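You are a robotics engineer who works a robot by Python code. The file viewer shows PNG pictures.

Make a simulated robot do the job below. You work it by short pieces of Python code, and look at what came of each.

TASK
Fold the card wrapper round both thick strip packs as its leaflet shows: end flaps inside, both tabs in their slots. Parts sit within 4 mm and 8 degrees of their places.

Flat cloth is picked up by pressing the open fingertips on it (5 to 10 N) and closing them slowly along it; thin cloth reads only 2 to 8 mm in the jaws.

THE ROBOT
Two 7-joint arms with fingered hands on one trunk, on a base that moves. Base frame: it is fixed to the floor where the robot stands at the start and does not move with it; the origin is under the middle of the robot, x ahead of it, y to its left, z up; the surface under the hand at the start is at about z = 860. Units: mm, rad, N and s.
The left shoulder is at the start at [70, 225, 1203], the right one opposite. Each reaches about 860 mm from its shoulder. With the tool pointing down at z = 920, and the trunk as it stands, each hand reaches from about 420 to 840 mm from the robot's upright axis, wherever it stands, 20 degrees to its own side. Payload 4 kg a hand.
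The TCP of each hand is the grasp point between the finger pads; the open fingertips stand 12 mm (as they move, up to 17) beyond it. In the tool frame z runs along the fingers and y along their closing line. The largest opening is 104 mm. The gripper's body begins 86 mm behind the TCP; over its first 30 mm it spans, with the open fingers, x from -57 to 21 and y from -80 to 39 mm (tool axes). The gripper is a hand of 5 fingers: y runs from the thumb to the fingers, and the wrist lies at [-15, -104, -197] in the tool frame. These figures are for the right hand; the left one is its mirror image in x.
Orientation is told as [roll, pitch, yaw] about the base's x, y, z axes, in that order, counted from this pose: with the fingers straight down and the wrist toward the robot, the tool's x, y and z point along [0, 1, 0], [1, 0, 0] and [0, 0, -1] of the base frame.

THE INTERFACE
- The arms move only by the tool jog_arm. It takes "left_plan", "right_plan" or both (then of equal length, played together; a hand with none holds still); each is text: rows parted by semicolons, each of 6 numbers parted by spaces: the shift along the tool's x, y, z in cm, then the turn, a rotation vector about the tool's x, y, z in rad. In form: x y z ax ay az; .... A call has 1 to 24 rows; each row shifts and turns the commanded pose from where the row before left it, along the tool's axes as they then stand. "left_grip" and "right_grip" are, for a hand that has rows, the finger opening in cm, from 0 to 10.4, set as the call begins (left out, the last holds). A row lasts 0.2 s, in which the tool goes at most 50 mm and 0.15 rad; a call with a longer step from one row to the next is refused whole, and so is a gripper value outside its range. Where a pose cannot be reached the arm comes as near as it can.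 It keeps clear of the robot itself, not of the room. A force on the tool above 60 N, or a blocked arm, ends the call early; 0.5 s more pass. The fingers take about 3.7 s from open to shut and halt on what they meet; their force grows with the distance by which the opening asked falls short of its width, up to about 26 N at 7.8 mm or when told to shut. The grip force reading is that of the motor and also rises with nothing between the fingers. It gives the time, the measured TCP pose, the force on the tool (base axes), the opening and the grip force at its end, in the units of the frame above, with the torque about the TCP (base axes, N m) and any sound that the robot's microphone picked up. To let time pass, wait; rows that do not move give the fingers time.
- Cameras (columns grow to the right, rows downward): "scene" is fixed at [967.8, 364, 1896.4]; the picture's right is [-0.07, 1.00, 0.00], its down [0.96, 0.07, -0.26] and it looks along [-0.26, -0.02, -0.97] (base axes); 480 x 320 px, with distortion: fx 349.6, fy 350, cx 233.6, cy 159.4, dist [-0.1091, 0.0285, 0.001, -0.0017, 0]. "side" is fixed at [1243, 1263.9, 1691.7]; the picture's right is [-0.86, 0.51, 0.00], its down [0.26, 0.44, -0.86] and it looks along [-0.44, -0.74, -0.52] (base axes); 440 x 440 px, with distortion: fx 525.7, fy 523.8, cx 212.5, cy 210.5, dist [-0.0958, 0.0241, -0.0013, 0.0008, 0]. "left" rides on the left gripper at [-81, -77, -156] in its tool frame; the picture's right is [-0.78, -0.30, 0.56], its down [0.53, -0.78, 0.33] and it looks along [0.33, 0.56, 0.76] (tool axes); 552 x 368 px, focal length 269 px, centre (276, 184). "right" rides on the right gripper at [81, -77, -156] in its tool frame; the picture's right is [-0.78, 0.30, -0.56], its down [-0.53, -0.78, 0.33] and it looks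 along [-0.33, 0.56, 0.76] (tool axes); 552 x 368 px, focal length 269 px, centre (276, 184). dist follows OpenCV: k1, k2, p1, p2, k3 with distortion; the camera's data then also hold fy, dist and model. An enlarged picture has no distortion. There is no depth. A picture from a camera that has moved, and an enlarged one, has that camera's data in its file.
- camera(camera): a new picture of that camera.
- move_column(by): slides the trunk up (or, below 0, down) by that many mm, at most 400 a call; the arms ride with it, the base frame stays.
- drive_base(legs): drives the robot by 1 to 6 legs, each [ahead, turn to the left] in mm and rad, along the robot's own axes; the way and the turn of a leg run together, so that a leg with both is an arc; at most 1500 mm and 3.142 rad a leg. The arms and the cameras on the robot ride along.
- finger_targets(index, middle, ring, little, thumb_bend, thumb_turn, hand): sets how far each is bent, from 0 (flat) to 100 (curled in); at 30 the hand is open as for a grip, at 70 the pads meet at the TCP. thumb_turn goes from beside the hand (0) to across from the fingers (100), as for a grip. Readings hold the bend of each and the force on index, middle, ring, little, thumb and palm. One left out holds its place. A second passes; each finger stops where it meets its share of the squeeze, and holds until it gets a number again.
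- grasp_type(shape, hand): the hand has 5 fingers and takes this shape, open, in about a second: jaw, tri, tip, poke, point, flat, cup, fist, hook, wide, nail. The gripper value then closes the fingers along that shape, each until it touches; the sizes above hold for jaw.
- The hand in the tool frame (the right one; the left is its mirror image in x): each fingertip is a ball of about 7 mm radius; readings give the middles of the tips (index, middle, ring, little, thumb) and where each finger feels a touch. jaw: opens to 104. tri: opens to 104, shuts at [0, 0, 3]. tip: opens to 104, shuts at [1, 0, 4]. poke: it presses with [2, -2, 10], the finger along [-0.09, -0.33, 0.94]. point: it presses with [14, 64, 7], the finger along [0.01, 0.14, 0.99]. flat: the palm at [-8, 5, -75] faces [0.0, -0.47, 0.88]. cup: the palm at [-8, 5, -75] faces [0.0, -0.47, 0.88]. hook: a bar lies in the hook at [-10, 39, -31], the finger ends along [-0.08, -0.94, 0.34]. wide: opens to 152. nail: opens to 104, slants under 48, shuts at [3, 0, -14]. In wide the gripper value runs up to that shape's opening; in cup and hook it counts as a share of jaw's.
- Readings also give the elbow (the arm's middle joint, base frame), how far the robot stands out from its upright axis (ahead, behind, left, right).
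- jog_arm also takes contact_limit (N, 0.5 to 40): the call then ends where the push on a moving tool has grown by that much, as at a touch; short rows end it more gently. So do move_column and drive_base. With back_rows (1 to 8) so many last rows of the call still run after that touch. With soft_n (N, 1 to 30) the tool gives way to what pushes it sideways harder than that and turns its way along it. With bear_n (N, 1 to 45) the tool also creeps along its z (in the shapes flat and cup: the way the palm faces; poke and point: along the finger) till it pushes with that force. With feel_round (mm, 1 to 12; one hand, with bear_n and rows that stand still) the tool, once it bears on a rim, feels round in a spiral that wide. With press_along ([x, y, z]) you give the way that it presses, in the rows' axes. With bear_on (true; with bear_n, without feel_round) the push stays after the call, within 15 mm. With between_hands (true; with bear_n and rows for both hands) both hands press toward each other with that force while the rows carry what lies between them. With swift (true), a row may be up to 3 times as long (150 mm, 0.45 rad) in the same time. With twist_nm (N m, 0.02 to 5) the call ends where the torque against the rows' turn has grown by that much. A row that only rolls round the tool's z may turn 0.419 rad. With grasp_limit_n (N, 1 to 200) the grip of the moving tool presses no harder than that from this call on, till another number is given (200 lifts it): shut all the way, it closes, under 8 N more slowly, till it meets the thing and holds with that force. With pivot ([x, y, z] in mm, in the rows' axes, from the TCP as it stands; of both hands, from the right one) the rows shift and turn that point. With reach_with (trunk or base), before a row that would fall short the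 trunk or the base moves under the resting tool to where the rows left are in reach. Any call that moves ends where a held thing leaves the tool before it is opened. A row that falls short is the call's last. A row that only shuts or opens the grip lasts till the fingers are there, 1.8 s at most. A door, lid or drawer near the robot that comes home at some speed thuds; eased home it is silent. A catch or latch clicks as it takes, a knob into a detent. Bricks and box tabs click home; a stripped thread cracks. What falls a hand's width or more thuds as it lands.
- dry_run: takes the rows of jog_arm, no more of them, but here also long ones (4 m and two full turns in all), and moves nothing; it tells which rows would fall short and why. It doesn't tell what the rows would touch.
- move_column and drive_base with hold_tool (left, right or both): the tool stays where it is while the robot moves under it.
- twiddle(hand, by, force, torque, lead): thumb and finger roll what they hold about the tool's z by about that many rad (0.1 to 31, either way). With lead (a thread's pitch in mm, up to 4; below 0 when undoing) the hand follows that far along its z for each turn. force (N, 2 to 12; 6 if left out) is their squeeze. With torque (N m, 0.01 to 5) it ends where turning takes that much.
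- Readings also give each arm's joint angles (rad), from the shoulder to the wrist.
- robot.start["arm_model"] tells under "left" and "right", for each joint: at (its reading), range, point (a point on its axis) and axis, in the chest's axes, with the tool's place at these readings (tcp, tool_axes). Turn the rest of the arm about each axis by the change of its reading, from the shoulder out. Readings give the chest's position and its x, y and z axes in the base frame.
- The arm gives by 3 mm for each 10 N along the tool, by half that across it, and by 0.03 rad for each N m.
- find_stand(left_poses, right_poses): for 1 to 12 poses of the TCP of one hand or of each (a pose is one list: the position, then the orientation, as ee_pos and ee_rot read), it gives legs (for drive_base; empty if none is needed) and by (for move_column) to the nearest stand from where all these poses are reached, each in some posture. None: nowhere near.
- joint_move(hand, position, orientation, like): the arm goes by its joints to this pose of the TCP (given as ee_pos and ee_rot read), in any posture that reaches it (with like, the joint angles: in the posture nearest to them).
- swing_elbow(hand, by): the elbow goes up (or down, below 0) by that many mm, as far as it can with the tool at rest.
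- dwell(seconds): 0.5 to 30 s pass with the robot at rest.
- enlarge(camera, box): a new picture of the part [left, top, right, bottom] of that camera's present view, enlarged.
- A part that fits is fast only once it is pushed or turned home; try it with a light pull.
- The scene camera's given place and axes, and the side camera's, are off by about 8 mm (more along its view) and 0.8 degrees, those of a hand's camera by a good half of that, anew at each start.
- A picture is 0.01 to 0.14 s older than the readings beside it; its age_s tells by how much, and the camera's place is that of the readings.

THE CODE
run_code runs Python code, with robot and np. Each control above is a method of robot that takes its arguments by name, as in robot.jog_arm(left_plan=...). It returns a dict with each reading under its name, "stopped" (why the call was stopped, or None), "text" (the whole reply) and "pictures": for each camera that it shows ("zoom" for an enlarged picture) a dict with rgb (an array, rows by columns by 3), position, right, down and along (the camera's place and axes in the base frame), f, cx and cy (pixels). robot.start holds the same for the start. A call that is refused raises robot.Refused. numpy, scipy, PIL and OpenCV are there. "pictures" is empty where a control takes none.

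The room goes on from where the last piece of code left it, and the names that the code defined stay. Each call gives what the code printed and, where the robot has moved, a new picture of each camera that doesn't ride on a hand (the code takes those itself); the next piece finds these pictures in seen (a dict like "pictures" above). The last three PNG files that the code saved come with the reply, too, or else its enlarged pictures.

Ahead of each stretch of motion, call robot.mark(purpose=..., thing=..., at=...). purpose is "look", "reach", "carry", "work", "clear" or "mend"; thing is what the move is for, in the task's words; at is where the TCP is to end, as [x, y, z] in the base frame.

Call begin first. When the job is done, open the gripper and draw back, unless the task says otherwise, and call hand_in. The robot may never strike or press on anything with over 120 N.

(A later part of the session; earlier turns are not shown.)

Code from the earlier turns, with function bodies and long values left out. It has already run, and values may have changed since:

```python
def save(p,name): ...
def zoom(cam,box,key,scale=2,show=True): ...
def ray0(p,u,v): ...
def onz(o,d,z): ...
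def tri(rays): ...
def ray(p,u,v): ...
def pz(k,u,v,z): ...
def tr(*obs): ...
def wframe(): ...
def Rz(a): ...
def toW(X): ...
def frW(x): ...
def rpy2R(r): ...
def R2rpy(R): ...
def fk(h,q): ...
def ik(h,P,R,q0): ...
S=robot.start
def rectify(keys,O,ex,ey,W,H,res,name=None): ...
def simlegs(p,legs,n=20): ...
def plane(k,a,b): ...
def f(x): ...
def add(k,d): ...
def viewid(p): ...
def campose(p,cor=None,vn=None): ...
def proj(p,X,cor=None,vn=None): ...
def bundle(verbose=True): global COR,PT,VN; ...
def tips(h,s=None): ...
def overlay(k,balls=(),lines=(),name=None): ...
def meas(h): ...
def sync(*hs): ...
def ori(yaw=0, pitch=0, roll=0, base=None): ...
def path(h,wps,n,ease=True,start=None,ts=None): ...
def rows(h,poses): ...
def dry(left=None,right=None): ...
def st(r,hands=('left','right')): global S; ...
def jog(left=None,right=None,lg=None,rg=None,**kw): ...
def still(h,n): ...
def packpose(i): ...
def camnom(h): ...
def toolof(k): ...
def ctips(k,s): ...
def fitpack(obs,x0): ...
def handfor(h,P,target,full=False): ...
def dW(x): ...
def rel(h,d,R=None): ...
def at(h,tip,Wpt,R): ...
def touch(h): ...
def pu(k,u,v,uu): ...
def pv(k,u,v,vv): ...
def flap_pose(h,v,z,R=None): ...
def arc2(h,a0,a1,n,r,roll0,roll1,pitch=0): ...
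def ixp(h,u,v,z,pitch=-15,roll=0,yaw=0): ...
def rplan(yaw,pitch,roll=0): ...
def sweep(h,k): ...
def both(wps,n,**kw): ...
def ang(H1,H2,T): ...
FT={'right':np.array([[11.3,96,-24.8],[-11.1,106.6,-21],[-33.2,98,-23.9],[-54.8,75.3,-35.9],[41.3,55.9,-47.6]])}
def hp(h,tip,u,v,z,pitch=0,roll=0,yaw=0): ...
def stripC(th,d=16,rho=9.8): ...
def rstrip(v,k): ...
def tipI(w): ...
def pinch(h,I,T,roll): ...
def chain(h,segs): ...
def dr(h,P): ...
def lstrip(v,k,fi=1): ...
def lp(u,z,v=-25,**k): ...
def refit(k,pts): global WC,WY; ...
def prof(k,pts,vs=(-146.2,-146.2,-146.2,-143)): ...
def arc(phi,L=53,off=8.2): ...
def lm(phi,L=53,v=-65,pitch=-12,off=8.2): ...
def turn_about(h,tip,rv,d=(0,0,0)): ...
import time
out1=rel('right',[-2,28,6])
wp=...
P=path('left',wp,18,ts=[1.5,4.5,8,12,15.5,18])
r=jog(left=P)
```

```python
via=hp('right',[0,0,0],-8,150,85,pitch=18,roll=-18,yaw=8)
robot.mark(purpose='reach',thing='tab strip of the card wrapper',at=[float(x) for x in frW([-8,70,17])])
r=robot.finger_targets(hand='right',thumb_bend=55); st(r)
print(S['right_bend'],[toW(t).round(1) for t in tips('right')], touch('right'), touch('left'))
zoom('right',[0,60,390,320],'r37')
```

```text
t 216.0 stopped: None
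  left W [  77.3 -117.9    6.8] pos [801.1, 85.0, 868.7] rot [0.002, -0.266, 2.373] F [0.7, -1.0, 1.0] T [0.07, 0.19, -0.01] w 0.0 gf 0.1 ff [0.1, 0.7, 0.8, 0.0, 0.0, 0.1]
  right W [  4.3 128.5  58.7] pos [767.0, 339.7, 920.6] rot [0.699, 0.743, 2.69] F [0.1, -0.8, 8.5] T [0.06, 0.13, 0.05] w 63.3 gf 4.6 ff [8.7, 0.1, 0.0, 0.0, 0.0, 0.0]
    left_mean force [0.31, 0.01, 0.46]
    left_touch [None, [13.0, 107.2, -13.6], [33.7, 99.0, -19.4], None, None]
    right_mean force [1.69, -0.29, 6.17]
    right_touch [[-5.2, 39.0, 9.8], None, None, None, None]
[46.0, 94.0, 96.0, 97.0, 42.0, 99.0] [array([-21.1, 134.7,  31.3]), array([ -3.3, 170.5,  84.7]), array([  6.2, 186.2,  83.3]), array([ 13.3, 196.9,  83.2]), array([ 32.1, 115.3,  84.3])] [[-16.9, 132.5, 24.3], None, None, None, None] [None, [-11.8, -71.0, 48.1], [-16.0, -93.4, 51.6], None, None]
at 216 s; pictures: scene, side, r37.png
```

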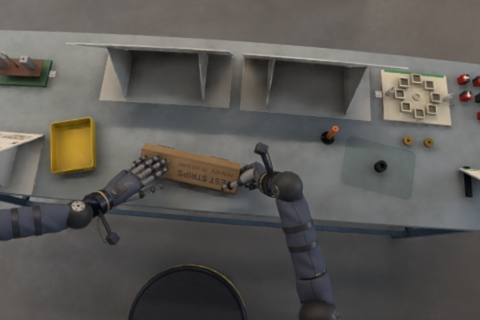

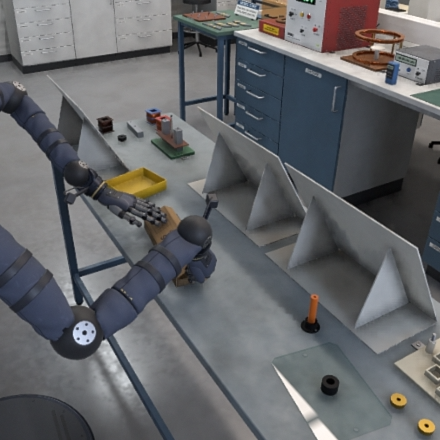

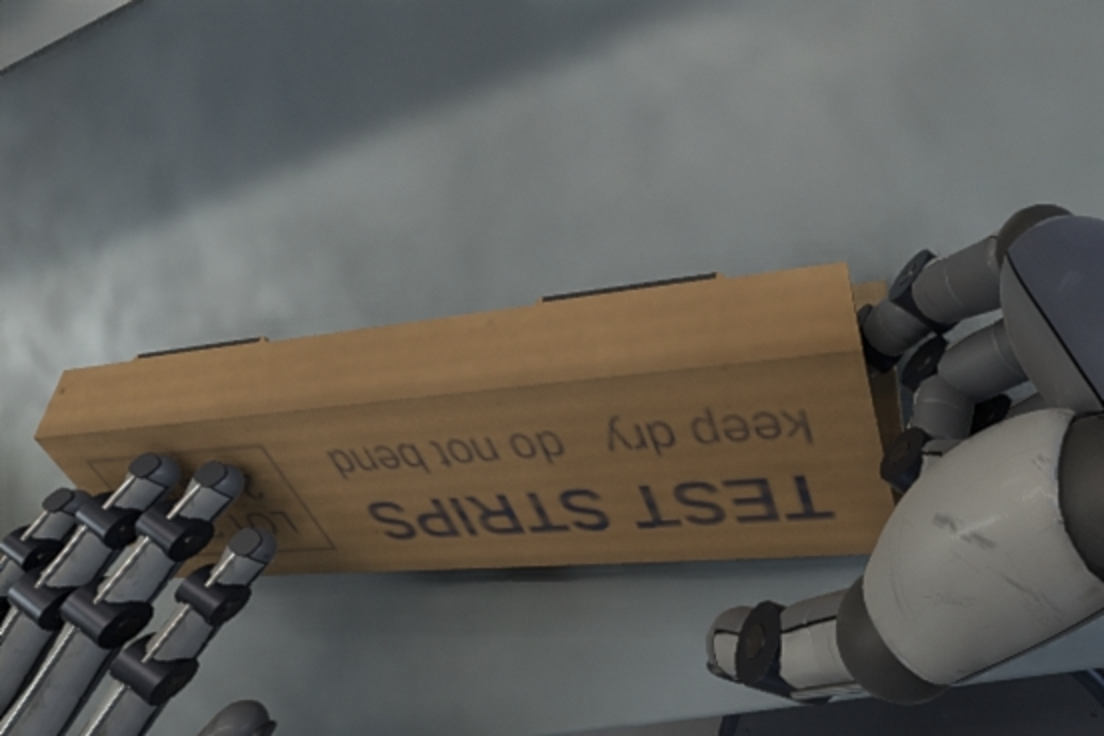

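```python
o1=rel('right',[0,2,6]); o2=rel('right',[-3,28,10]); o3=(rel('right',[-4,32,34])[0],None)
PR=path('right',[o1,o2,via],13,ts=[1.5,5,13])
for p,R in PR: print([toW(p+R@np.array(t)).round(0).tolist() for t in (S['right_fingertips'][0],S['right_fingertips'][4])])
print(dr('right',PR))
PL=still('left',5)+path('left',[lp(-12.5,44,-70,pitch=-15,yaw=35),lp(-15,35,-70,pitch=-15,yaw=35)],8)
```

```text
[[-19.0, 136.0, 30.0], [34.0, 116.0, 84.0]]
[[-19.0, 137.0, 33.0], [34.0, 118.0, 86.0]]
[[-20.0, 141.0, 35.0], [33.0, 122.0, 88.0]]
[[-21.0, 152.0, 36.0], [32.0, 133.0, 89.0]]
[[-22.0, 162.0, 37.0], [31.0, 143.0, 90.0]]
[[-24.0, 163.0, 40.0], [32.0, 145.0, 90.0]]
[[-27.0, 161.0, 45.0], [34.0, 146.0, 90.0]]
[[-30.0, 159.0, 50.0], [35.0, 148.0, 90.0]]
[[-33.0, 156.0, 55.0], [35.0, 149.0, 91.0]]
[[-36.0, 153.0, 60.0], [34.0, 151.0, 91.0]]
[[-39.0, 150.0, 64.0], [33.0, 151.0, 92.0]]
[[-41.0, 147.0, 68.0], [32.0, 152.0, 93.0]]
[[-43.0, 145.0, 71.0], [31.0, 152.0, 94.0]]
every row is in reach
at 216 s; pictures: scene, side
```

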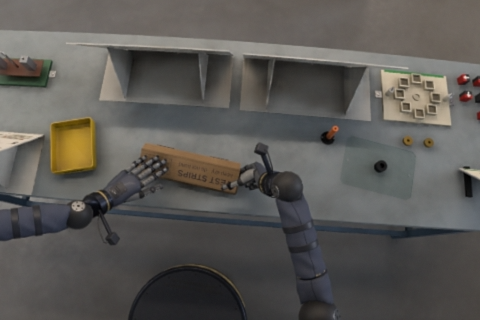

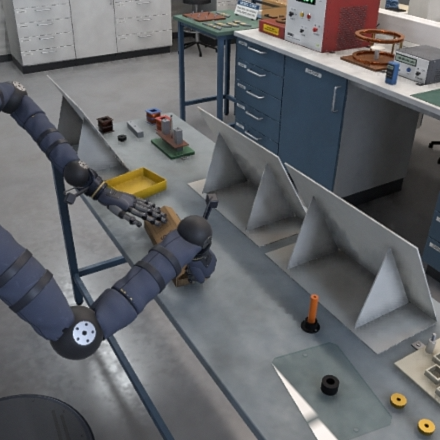

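```python
via=hp('right',[0,0,0],-10,154,85,pitch=18,roll=-18,yaw=8)
PR=path('right',[o1,o2,via],13,ts=[1.5,5,13])
r=jog(left=PL,right=PR)
print(touch('left'))
if not r['stopped']:
    r=robot.grasp_type(shape='jaw',hand='right'); st(r,['right'])
print([toW(t).round(1) for t in tips('right')],[toW(t).round(1) for t in tips('left')])
zoom('scene',[110,135,270,242],'s38')
zoom('right',[0,60,390,320],'r38')
zoom('side',[110,195,220,305],'d38')
```

```text
t 219.4 stopped: None
  left W [  70.3 -118.1  -10.5] pos [794.1, 85.9, 851.4] rot [0.002, -0.266, 2.374] F [1.3, 0.1, 2.2] T [0.12, 0.2, -0.04] w 0.0 gf 0.1 ff [0.0, 1.9, 0.3, 0.0, 0.1, 0.0]
  right W [-12.1 155.   84.2] pos [754.9, 368.4, 946.1] rot [0.317, 0.314, 3.126] F [-0.6, -1.1, -0.3] T [0.0, 0.0, 0.01] w 52.1 gf 0.0 ff [0.0, 0.0, 0.0, 0.0, 0.1, 0.0]
    left_touch [None, [10.7, 105.5, -14.7], [33.2, 95.7, -17.2], None, None]
    left joints allow a turn about the tool's z of [5.236, -2.618]
    right joints allow a turn about the tool's z of [2.269, -0.349]
[None, [-16.0, -70.5, 31.4], [-20.6, -94.7, 31.3], None, None]
t 220.3 stopped: None
  right W [-11.8 155.3  84.4] pos [755.3, 368.7, 946.3] rot [0.321, 0.313, 3.124] F [-0.1, -0.8, -0.4] T [-0.03, 0.0, 0.03] w 97.6 gf 0.1 ff [0.1, 0.0, 0.0, 0.0, 0.0, 0.1]
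    left_touch [None, [11.0, 105.4, -13.6], None, None, None]
[array([-62.8, 140.7,  65. ]), array([-58.4, 157.1,  61.2]), array([-63.7, 175.6,  58.8]), array([-61.7, 196. ,  68.9]), array([ 44.2, 162.3, 100.8])] [array([  6.5, -58.3,  37.9]), array([-16.6, -70.6,  37.5]), array([-19.9, -95.3,  38.3]), array([ -13.8, -125.6,   44.7]), array([ 58.7, -60.5,  49.8])]
at 220 s; pictures: scene, side, s38.png, r38.png, d38.png
```

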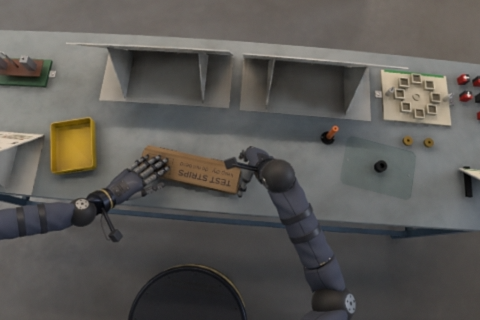

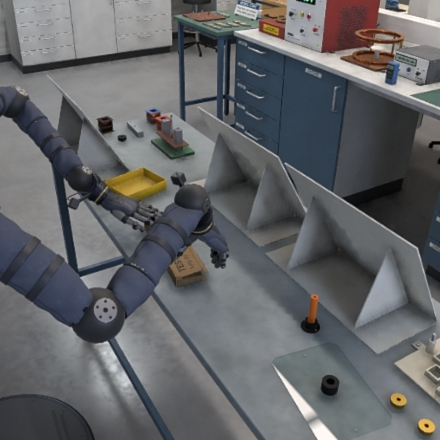

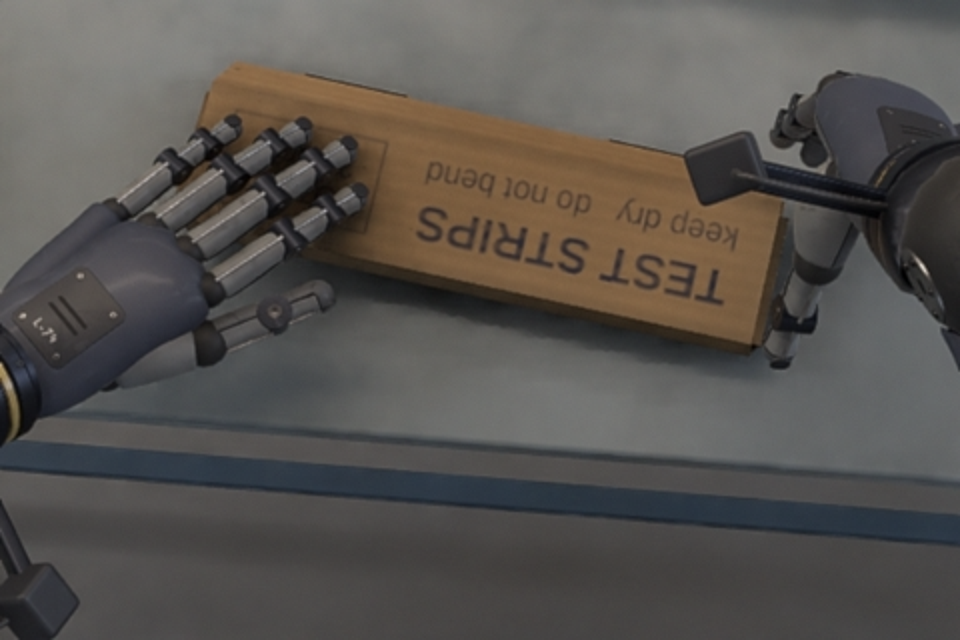

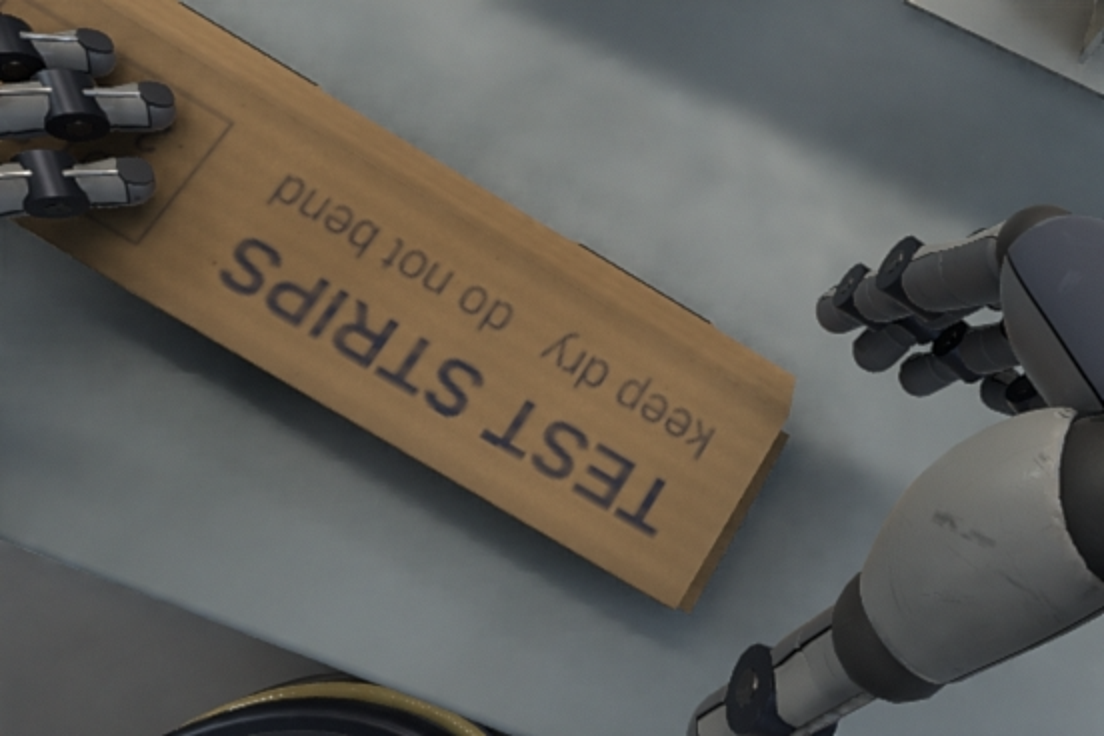

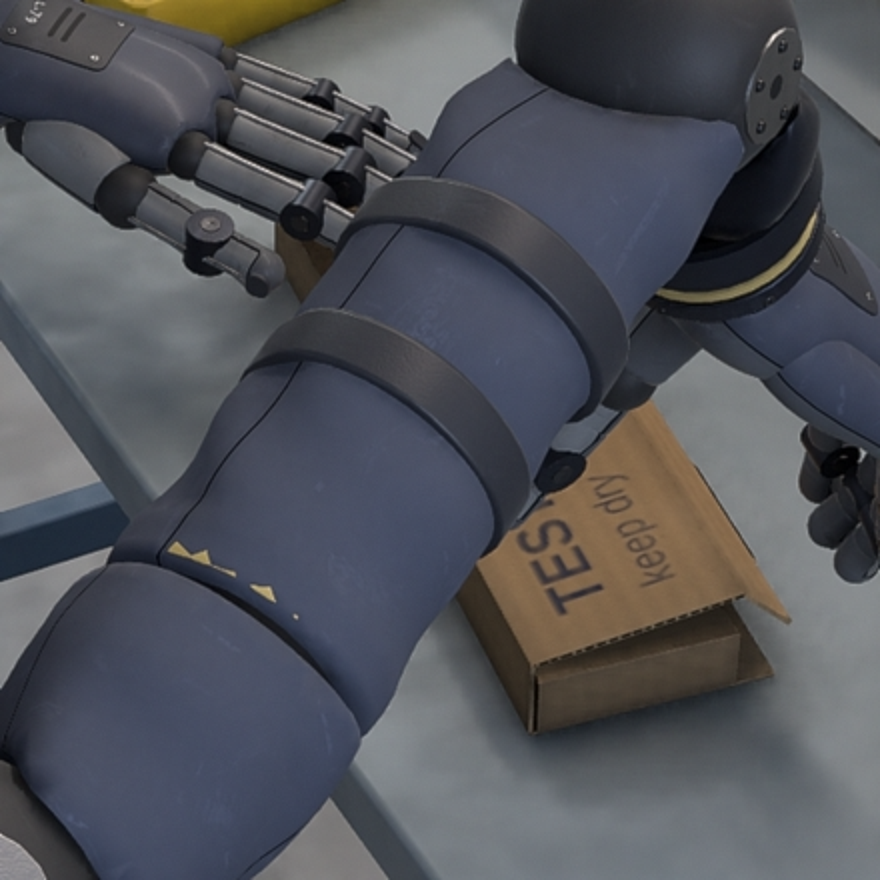

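```python
zoom('side',[165,255,215,305],'d39')
for n,px in [('c1',(532,732)),('c2',(534,666)),('c3',(745,598)),('tip',(790,622)),('lip',(775,676))]: print(n,pv('d38',*px,146.2))
print('wall top',toW(pz('d38',540,681,861.9+22)),toW(pz('d38',741,631,861.9+22)),toW(pz('r38',690,612,861.9+22)),toW(pz('r38',789,435,861.9+22)))
print('c2',toW(pz('r38',678,608,861.9+26)),'c3',toW(pz('r38',790,417,861.9+33)),'tip',toW(pz('r38',795,375,861.9+15)))
print(S['right_fingertips'])
```

```text
c1 [ 33.9 146.2  -0.7]
c2 [ 32.4 146.2  24.9]
c3 [-36.9 146.2  31.4]
tip [-52.  146.2  17.6]
lip [-46.9 146.2  -2.5]
wall top [ 32.  150.4  22. ] [-34.1 150.   22. ] [ 31.4 151.7  22. ] [-33.8 151.2  22. ]
c2 [ 32.  147.4  26. ] c3 [-36.9 147.4  33. ] tip [-55.  143.2  15. ]
[[6.4, 56.0, 4.5], [-10.2, 50.9, 5.0], [-28.8, 54.2, 0.3], [-45.1, 46.5, -13.7], [0.2, -58.7, 1.9]]
at 220 s; pictures: d39.png
```

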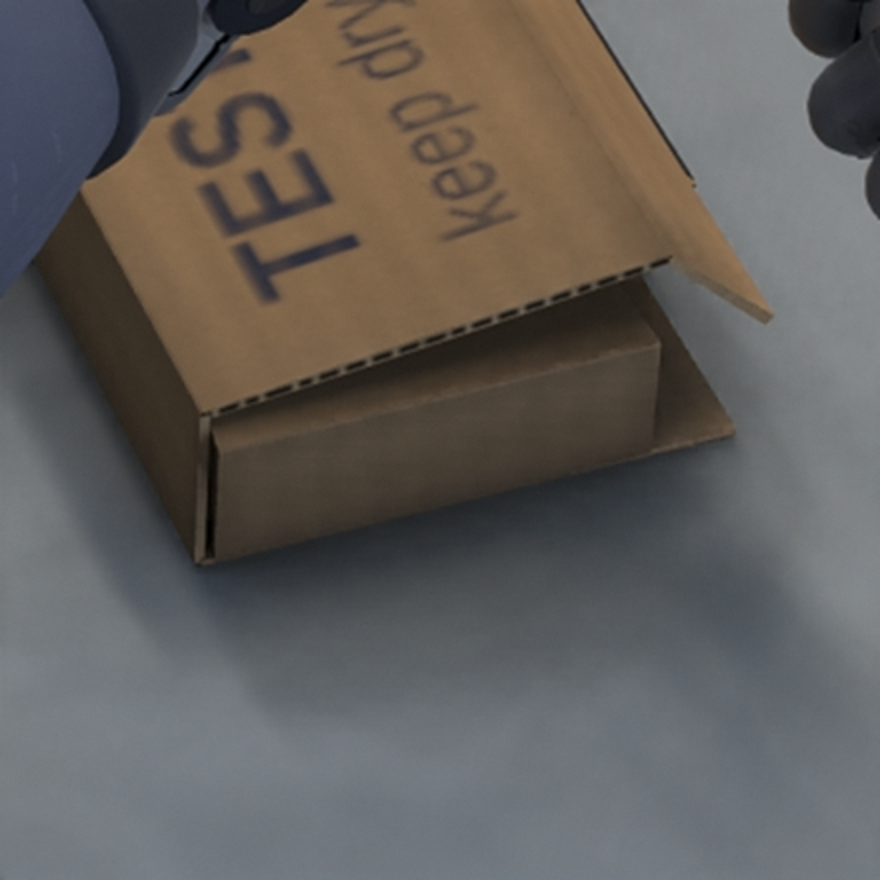

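```python
sync('right')
up=hp('right',[0,0,0],-10,85,52,pitch=3,roll=-2,yaw=1); dn=hp('right',[0,0,0],-10,75,19,pitch=1,yaw=0)
PR=path('right',[up,dn],11)
print(dr('right',PR))
PL=path('left',[rel('left',[0,0,-2])],3); PL+=[PL[-1]]*8
robot.mark(purpose='reach',thing='tab strip of the card wrapper',at=[float(x) for x in dn[0]])
r=jog(left=PL,right=PR,rg=104)
print([toW(t).round(1) for t in tips('right')],touch('right'),touch('left'),S['right_joint angles'])
zoom('scene',[110,135,270,242],'s40')
zoom('right',[100,100,400,300],'r40')
zoom('side',[165,255,215,305],'d40')
```

```text
every row is in reach
t 223.1 stopped: None
  left W [  69.7 -118.5  -12.6] pos [793.5, 85.6, 849.3] rot [0.003, -0.264, 2.372] F [0.2, 0.4, 1.1] T [0.13, 0.17, 0.01] w 0.0 gf 0.1 ff [0.1, 1.9, 0.1, 0.0, 0.0, 0.1]
  right W [-10.4  75.1  19.1] pos [744.2, 289.2, 881.0] rot [-0.003, 0.016, 2.988] F [0.2, -0.6, 0.4] T [0.0, 0.03, 0.02] w 99.4 gf 0.0 ff [0.0, 0.0, 0.1, 0.0, 0.0, 0.0]
    left_touch [None, [10.2, 104.8, -14.1], None, None, None]
    left joints allow a turn about the tool's z of [5.236, -2.618]
    right joints allow a turn about the tool's z of [2.094, -0.873]
[array([-68.9,  69.1,  15.2]), array([-69.2,  85.6,  14.4]), array([-69.7, 102.8,  17.7]), array([-67.9, 117.5,  36.7]), array([48.7, 75.1, 18.2])] [] [None, [-15.8, -70.6, 28.4], None, None, None] [0.775, 0.377, -1.136, 1.628, -2.864, 1.389, -2.005]
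at 223 s; pictures: scene, side, s40.png, r40.png, d40.png
```

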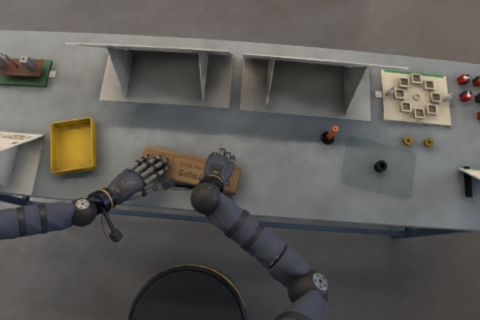

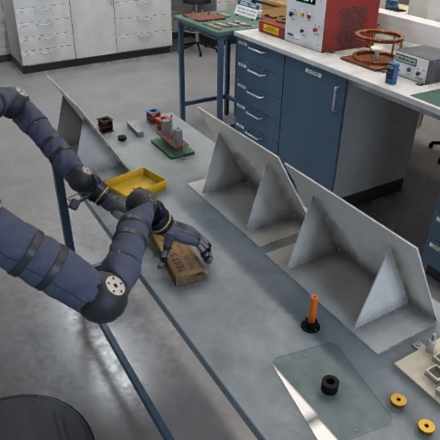

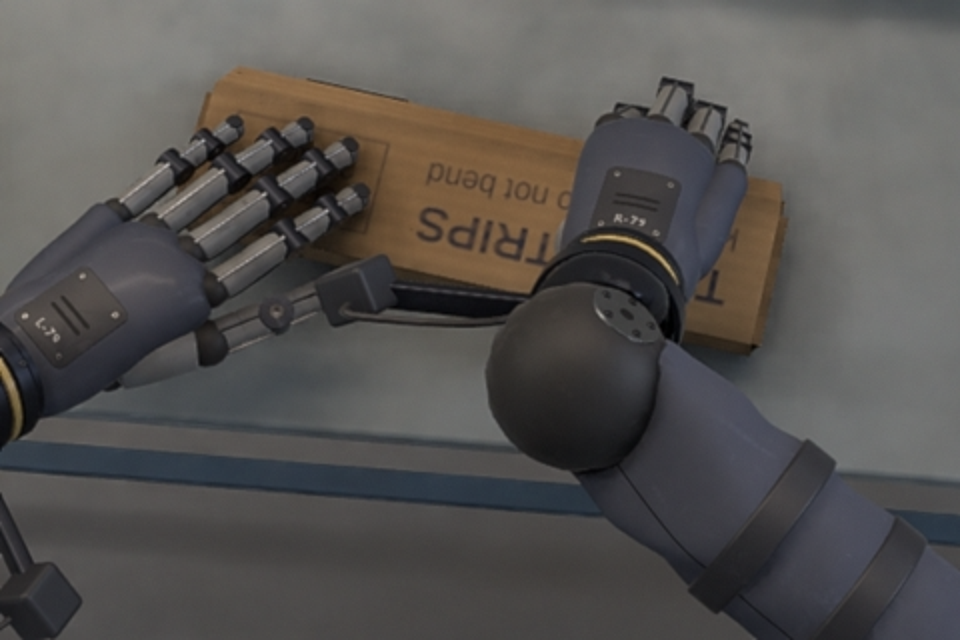

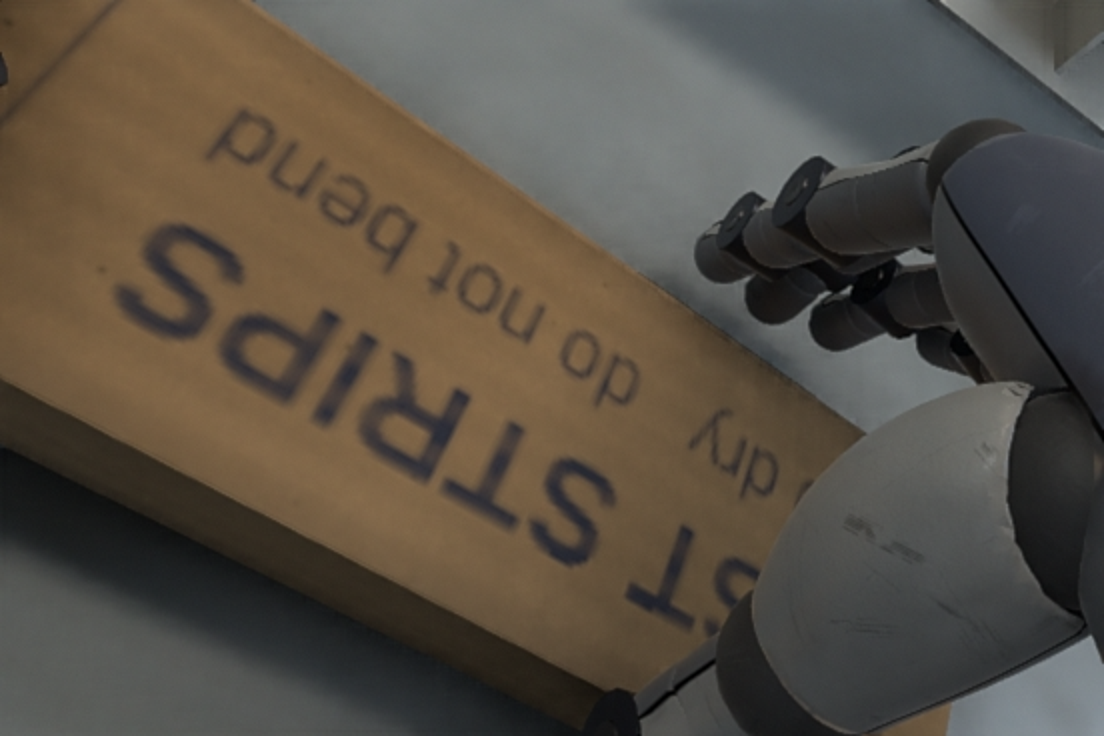

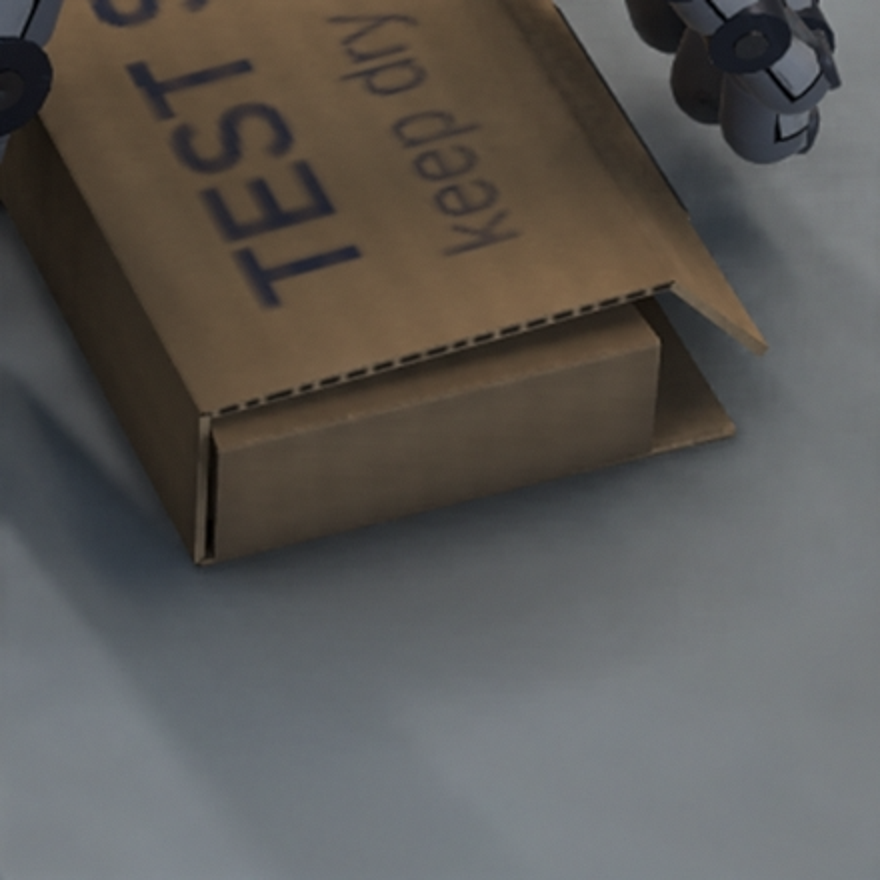

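```python
g1=rel('right',[7,0,0])
PR=path('right',[g1],6,ease=False); print(dr('right',PR))
robot.mark(purpose='work',thing='tabs of the card wrapper, into their slots',at=[float(x) for x in g1[0]])
r=jog(right=PR,rg=74,grasp_limit_n=14)
print([toW(t).round(1) for t in tips('right')],touch('right'),touch('left'),S['left_finger forces'])
zoom('side',[165,255,215,305],'d41')
zoom('scene',[110,135,270,242],'s41')
```

```text
every row is in reach
t 224.8 stopped: None
  right W [-2.8 74.7 19.3] pos [751.7, 287.7, 881.2] rot [-0.005, 0.016, 2.989] F [-0.1, -0.3, -0.3] T [0.03, 0.02, 0.0] w 83.9 gf 9.7 ff [1.7, 0.4, 0.5, 0.0, 2.6, 0.1]
    left_touch [None, [10.1, 106.0, -13.4], None, None, None]
    right_touch [[6.9, 36.8, 6.5], [-10.5, 36.5, 5.2], [-28.1, 36.1, 0.4], None, [-0.1, -36.9, -0.8]]
    right joints allow a turn about the tool's z of [2.269, -0.873]
[array([-45.7,  69.1,  13.3]), array([-46.1,  85.7,  14.8]), array([-45.1, 101.7,  18.7]), array([-45.7, 116.5,  31.7]), array([41.4, 75.1, 15.3])] [[-39.5, 67.8, 12.2], [-39.2, 85.2, 13.6], [-39.0, 102.8, 18.5], None, [34.1, 74.9, 20.7]] [None, [-16.8, -69.8, 27.7], None, None, None] [0.1, 1.5, 0.0, 0.0, 0.1, 0.1]
at 225 s; pictures: scene, side, d41.png, s41.png
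```

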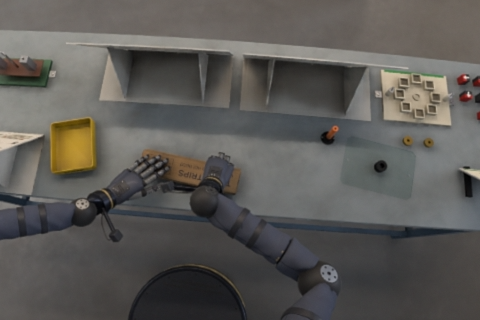

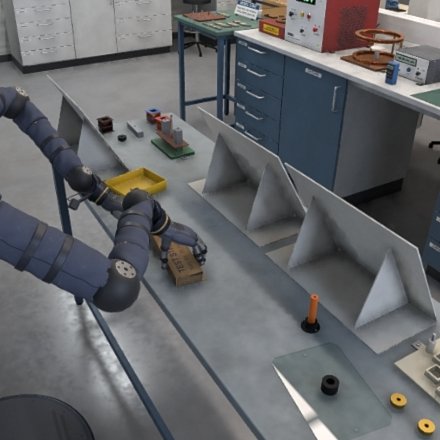

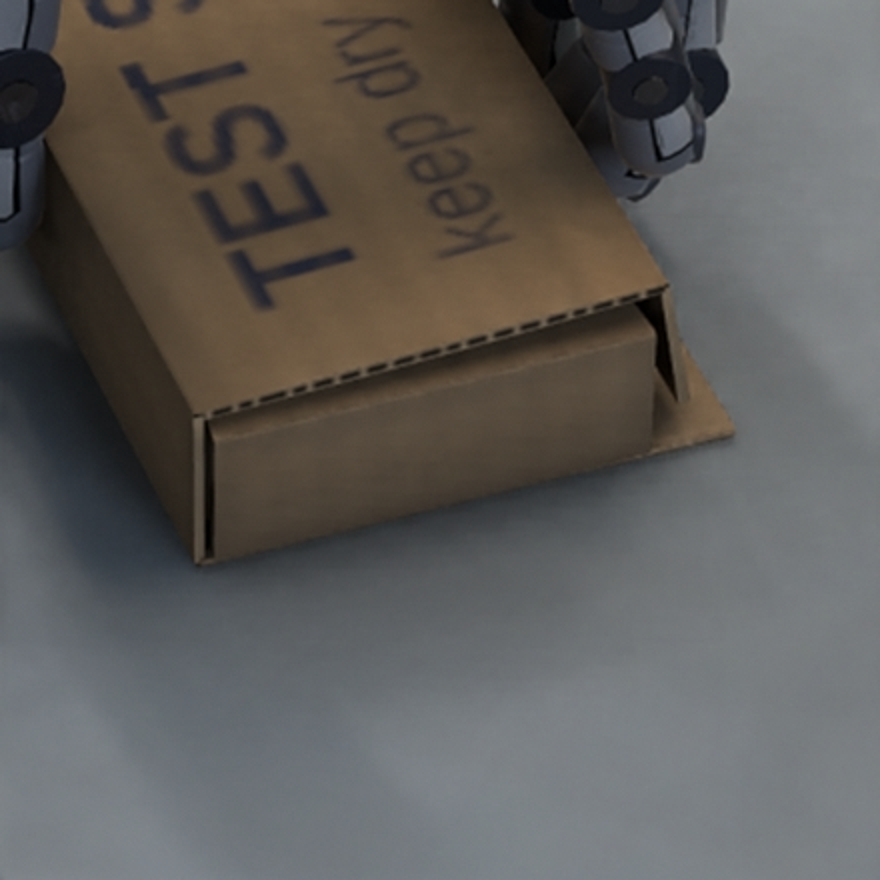

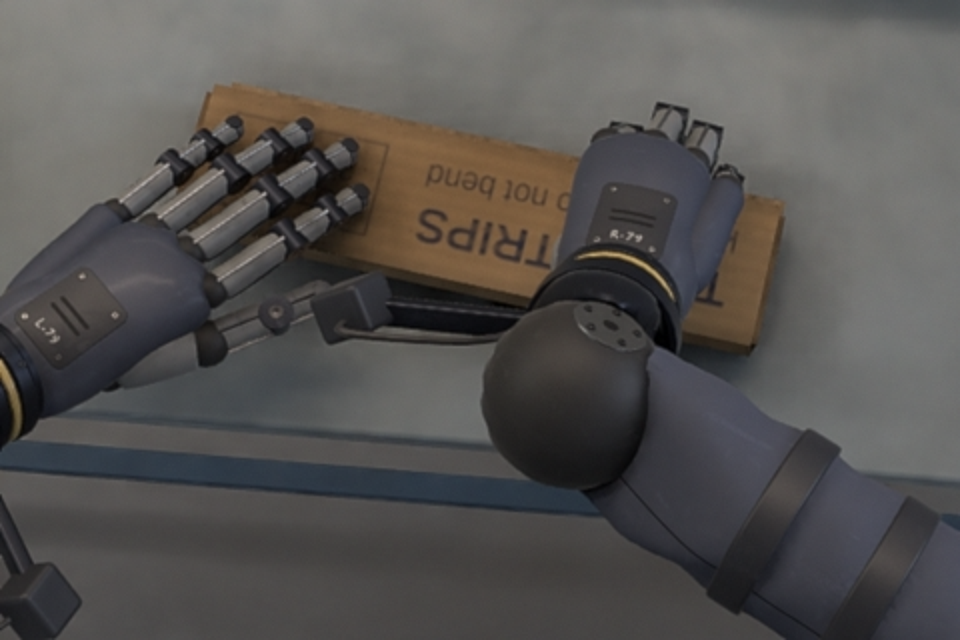

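```python
zoom('side',[193,266,213,286],'d42')
for n,px in [('c1',(200,565)),('c2',(197,418)),('c3',(665,288)),('tip',(682,399)),('lip top',(734,429)),('lip bot',(734,436)),('wall bot',(653,452)),('wall bot back',(215,560))]: print(n,pv('d41',*px,146.2))
print(toW(pz('d41',656,334,861.9+22)),toW(pz('d41',214,437,861.9+22)))
```

```text
c1 [ 34.4 146.2  -1.6]
c2 [ 33.9 146.2  24.7]
c3 [-36.1 146.2  27.6]
tip [-38.6 146.2   6.8]
lip top [-46.5 146.2  -1. ]
lip bot [-46.5 146.2  -2.3]
wall bot [-34.1 146.2  -1.5]
wall bot back [ 32.1 146.2  -1.4]
[-33.6 148.9  22. ] [ 32.1 147.9  22. ]
at 226 s; pictures: d42.png
```

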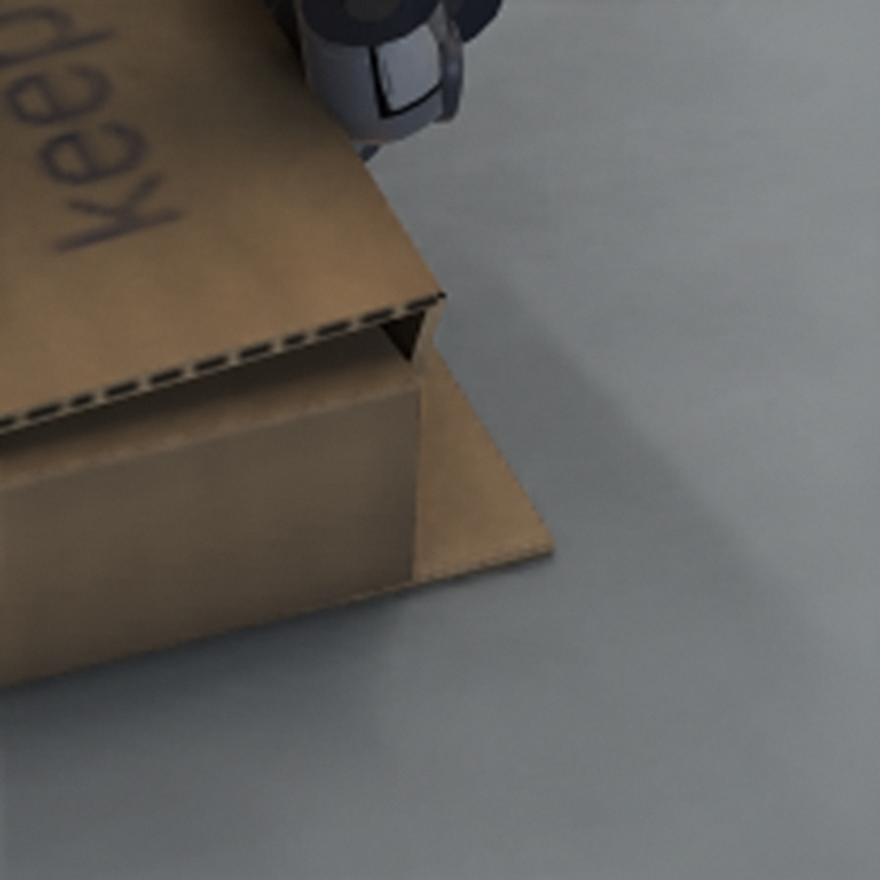

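```python
time.sleep(1)
zoom('side',[165,255,215,305],'d43')
zoom('scene',[135,143,195,183],'s43')
zoom('right',[100,100,400,300],'r43')
```

```text
at 226 s; pictures: d43.png, s43.png, r43.png
```

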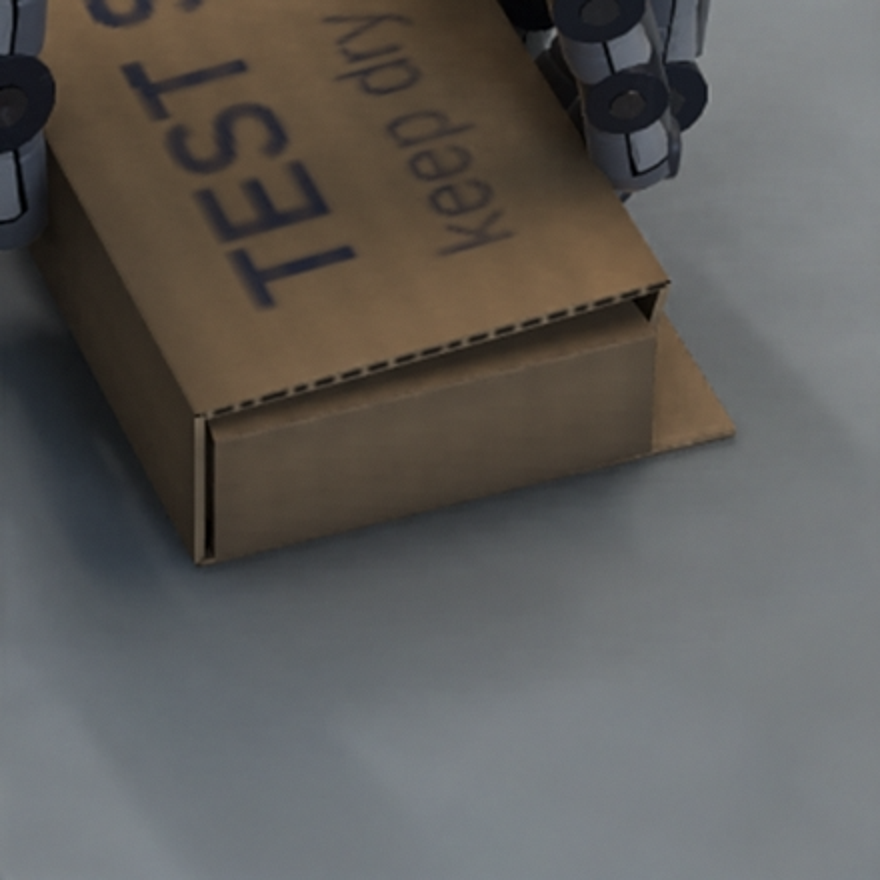

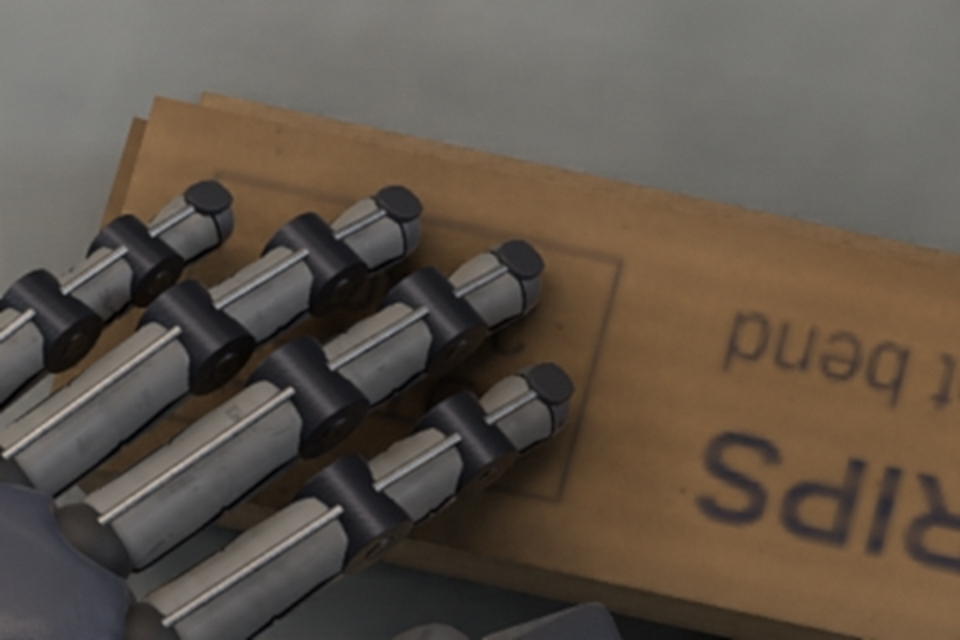

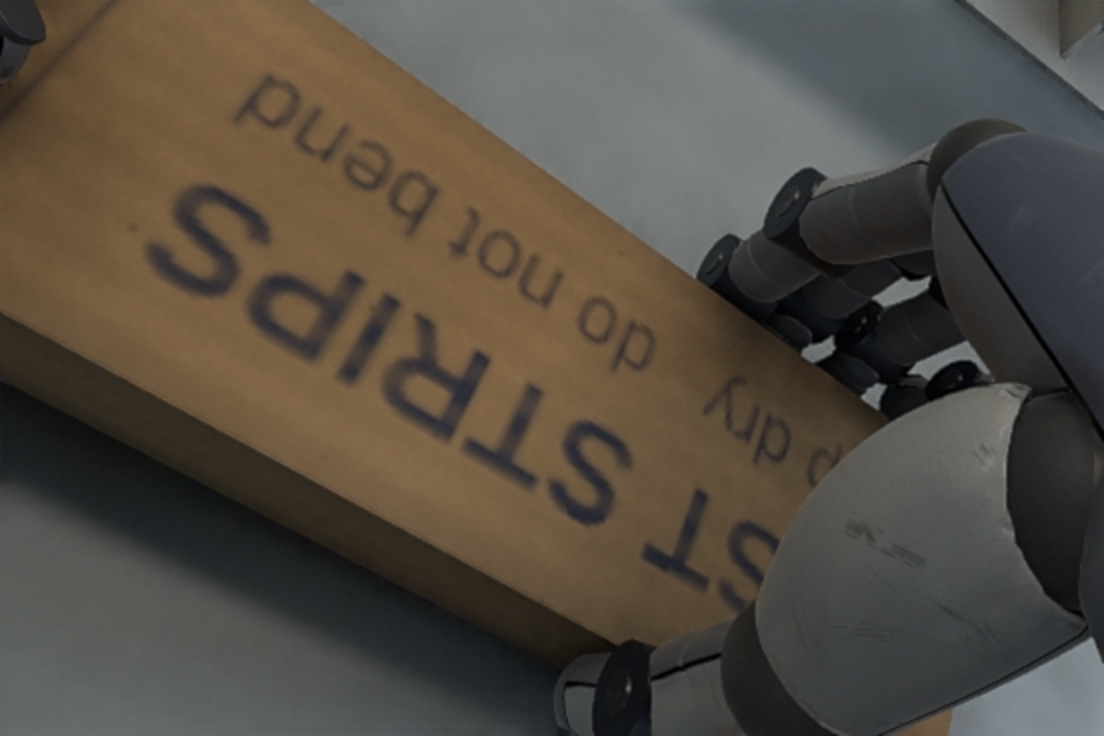

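```python
PL=path('left',[rel('left',[0,0,-4])],3); PR=path('right',[rel('right',[0,0,-1.5])],3)
r=jog(left=PL+PL[-1:],right=PR+PR[-1:],grasp_limit_n=4)
print([toW(t).round(1) for t in tips('right')],touch('right'),touch('left'))
print(r['text'][:300])
time.sleep(1)
zoom('side',[165,255,215,305],'d44')
```

```text
t 226.9 stopped: None
  left W [  70.  -117.5  -16.8] pos [793.9, 86.5, 845.1] rot [0.003, -0.271, 2.372] F [-0.1, 0.4, 3.1] T [0.16, 0.2, -0.03] w 0.0 gf 0.0 ff [0.0, 2.8, 0.0, 0.0, 0.0, 0.0]
  right W [-1.8 75.5 17.2] pos [752.8, 288.3, 879.1] rot [-0.003, 0.017, 2.989] F [-1.7, 0.4, -0.3] T [0.02, -0.05, 0.05] w 72.7 gf 1.6 ff [1.3, 0.9, 0.7, 0.7, 1.3, 0.0]
    left_touch [None, [11.4, 104.7, -15.0], None, None, None]
    right_touch [[6.1, 34.4, 4.2], [-10.4, 33.6, 3.5], [-27.7, 34.1, 0.3], [-43.2, 33.3, -9.5], [0.6, -37.8, 4.0]]
    left joints allow a turn about the tool's z of [5.236, -2.618]
    right joints allow a turn about the tool's z of [2.269, -0.873]
    heard click, click, click, click
[array([-41.6,  68.9,  12.5]), array([-42.6,  86.2,  12.5]), array([-42.1, 104.1,  16.7]), array([-39.8, 118.3,  29.9]), array([42.5, 75. , 14.2])] [[-36.1, 69.3, 12.4], [-35.4, 85.8, 13.2], [-36.0, 103.1, 16.4], [-35.4, 118.6, 26.3], [36.1, 75.0, 13.8]] [None, [-15.7, -71.0, 25.7], None, None, None]
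t: 226.9
left_ee_pos: [793.9, 86.5, 845.1]
left_ee_rot: [0.003, -0.271, 2.372]
left_wrist_force: [-0.1, 0.4, 3.1]
left_ft_torque: [0.16, 0.2, -0.03]
left_grip_width: 0.0
left_grasp_force: 0.0
left_shape: flat
left_bend: [0.0, 0.0, 0.0, 0.0, 70.0, 0.0]
left_finger forces: [0.0, 2.8, 0.0, 0.0, 0.0, 0.
at 227 s; pictures: scene, side, d44.png
```

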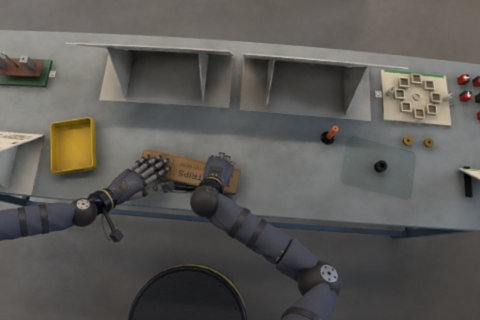

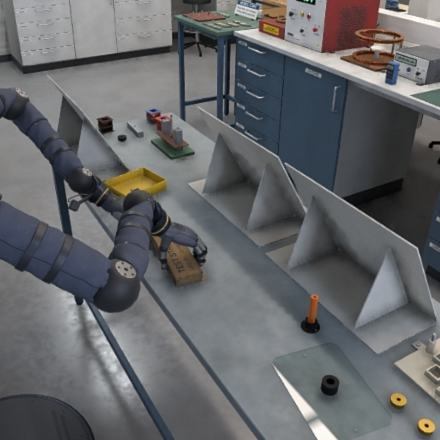

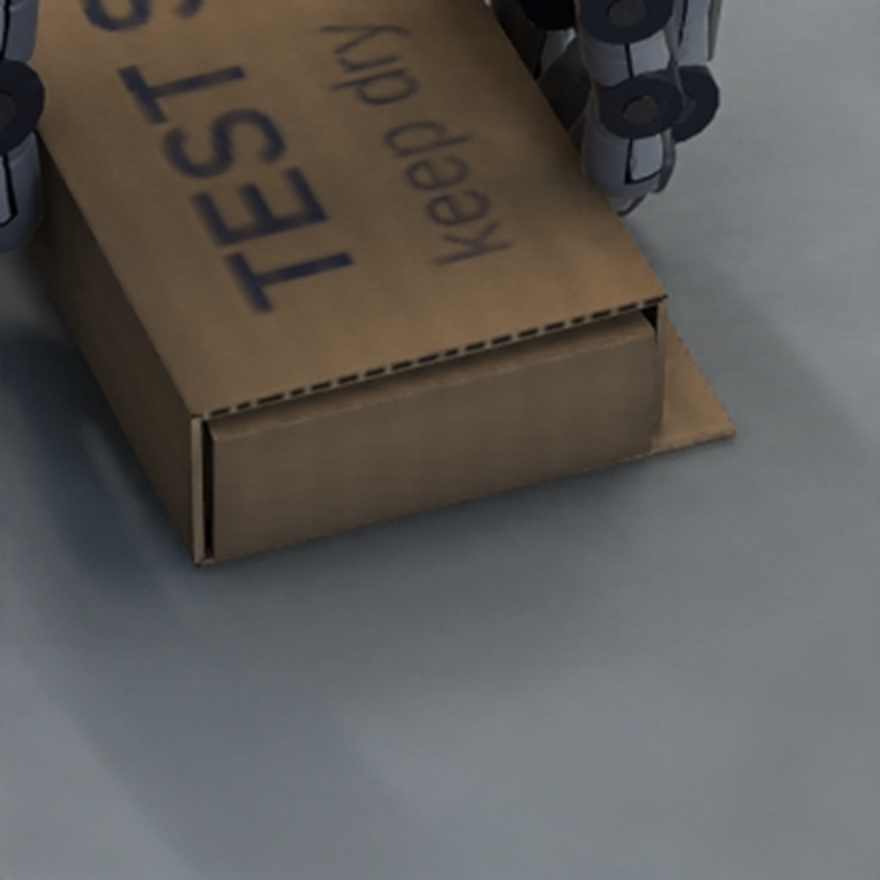

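```python
PL=path('left',[rel('left',[0,0,-6])],3); PR=path('right',[rel('right',[0,0,-1])],3)
r=jog(left=PL+PL[-1:]*2,right=PR+PR[-1:]*2)
print(touch('right'),touch('left'))
zoom('side',[165,255,215,305],'d45')
zoom('side',[193,266,213,286],'d46')
```

```text
t 228.7 stopped: stopped in row 5 (right hand): the held thing left the tool; the commanded pose is now the measured one
  left W [  67.2 -117.8  -17.9] pos [791.1, 86.7, 844.0] rot [0.01, -0.295, 2.371] F [-1.5, 0.1, 4.4] T [0.19, 0.26, -0.05] w 0.0 gf 0.2 ff [0.1, 4.0, 0.0, 0.0, 0.0, 0.0]
  right W [-2.2 75.2 16. ] pos [752.4, 288.1, 877.9] rot [-0.005, 0.016, 2.988] F [0.0, 0.0, 0.3] T [0.0, 0.01, 0.03] w 77.3 gf 0.1 ff [0.1, 0.0, 0.0, 0.0, 0.0, 0.0]
    left_mean force [1.05, -0.82, 6.03]
    left_touch [None, [10.5, 104.0, -13.6], None, None, None]
    right_mean force [-1.41, 0.28, -0.58]
    left joints allow a turn about the tool's z of [5.061, -2.793]
    right joints allow a turn about the tool's z of [2.269, -0.873]
    stopped in row 5 (right hand) the held thing left the tool; the commanded pose is now the measured one
[] [None, [-16.8, -71.1, 25.5], None, None, None]
at 229 s; pictures: scene, side, d45.png, d46.png
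```

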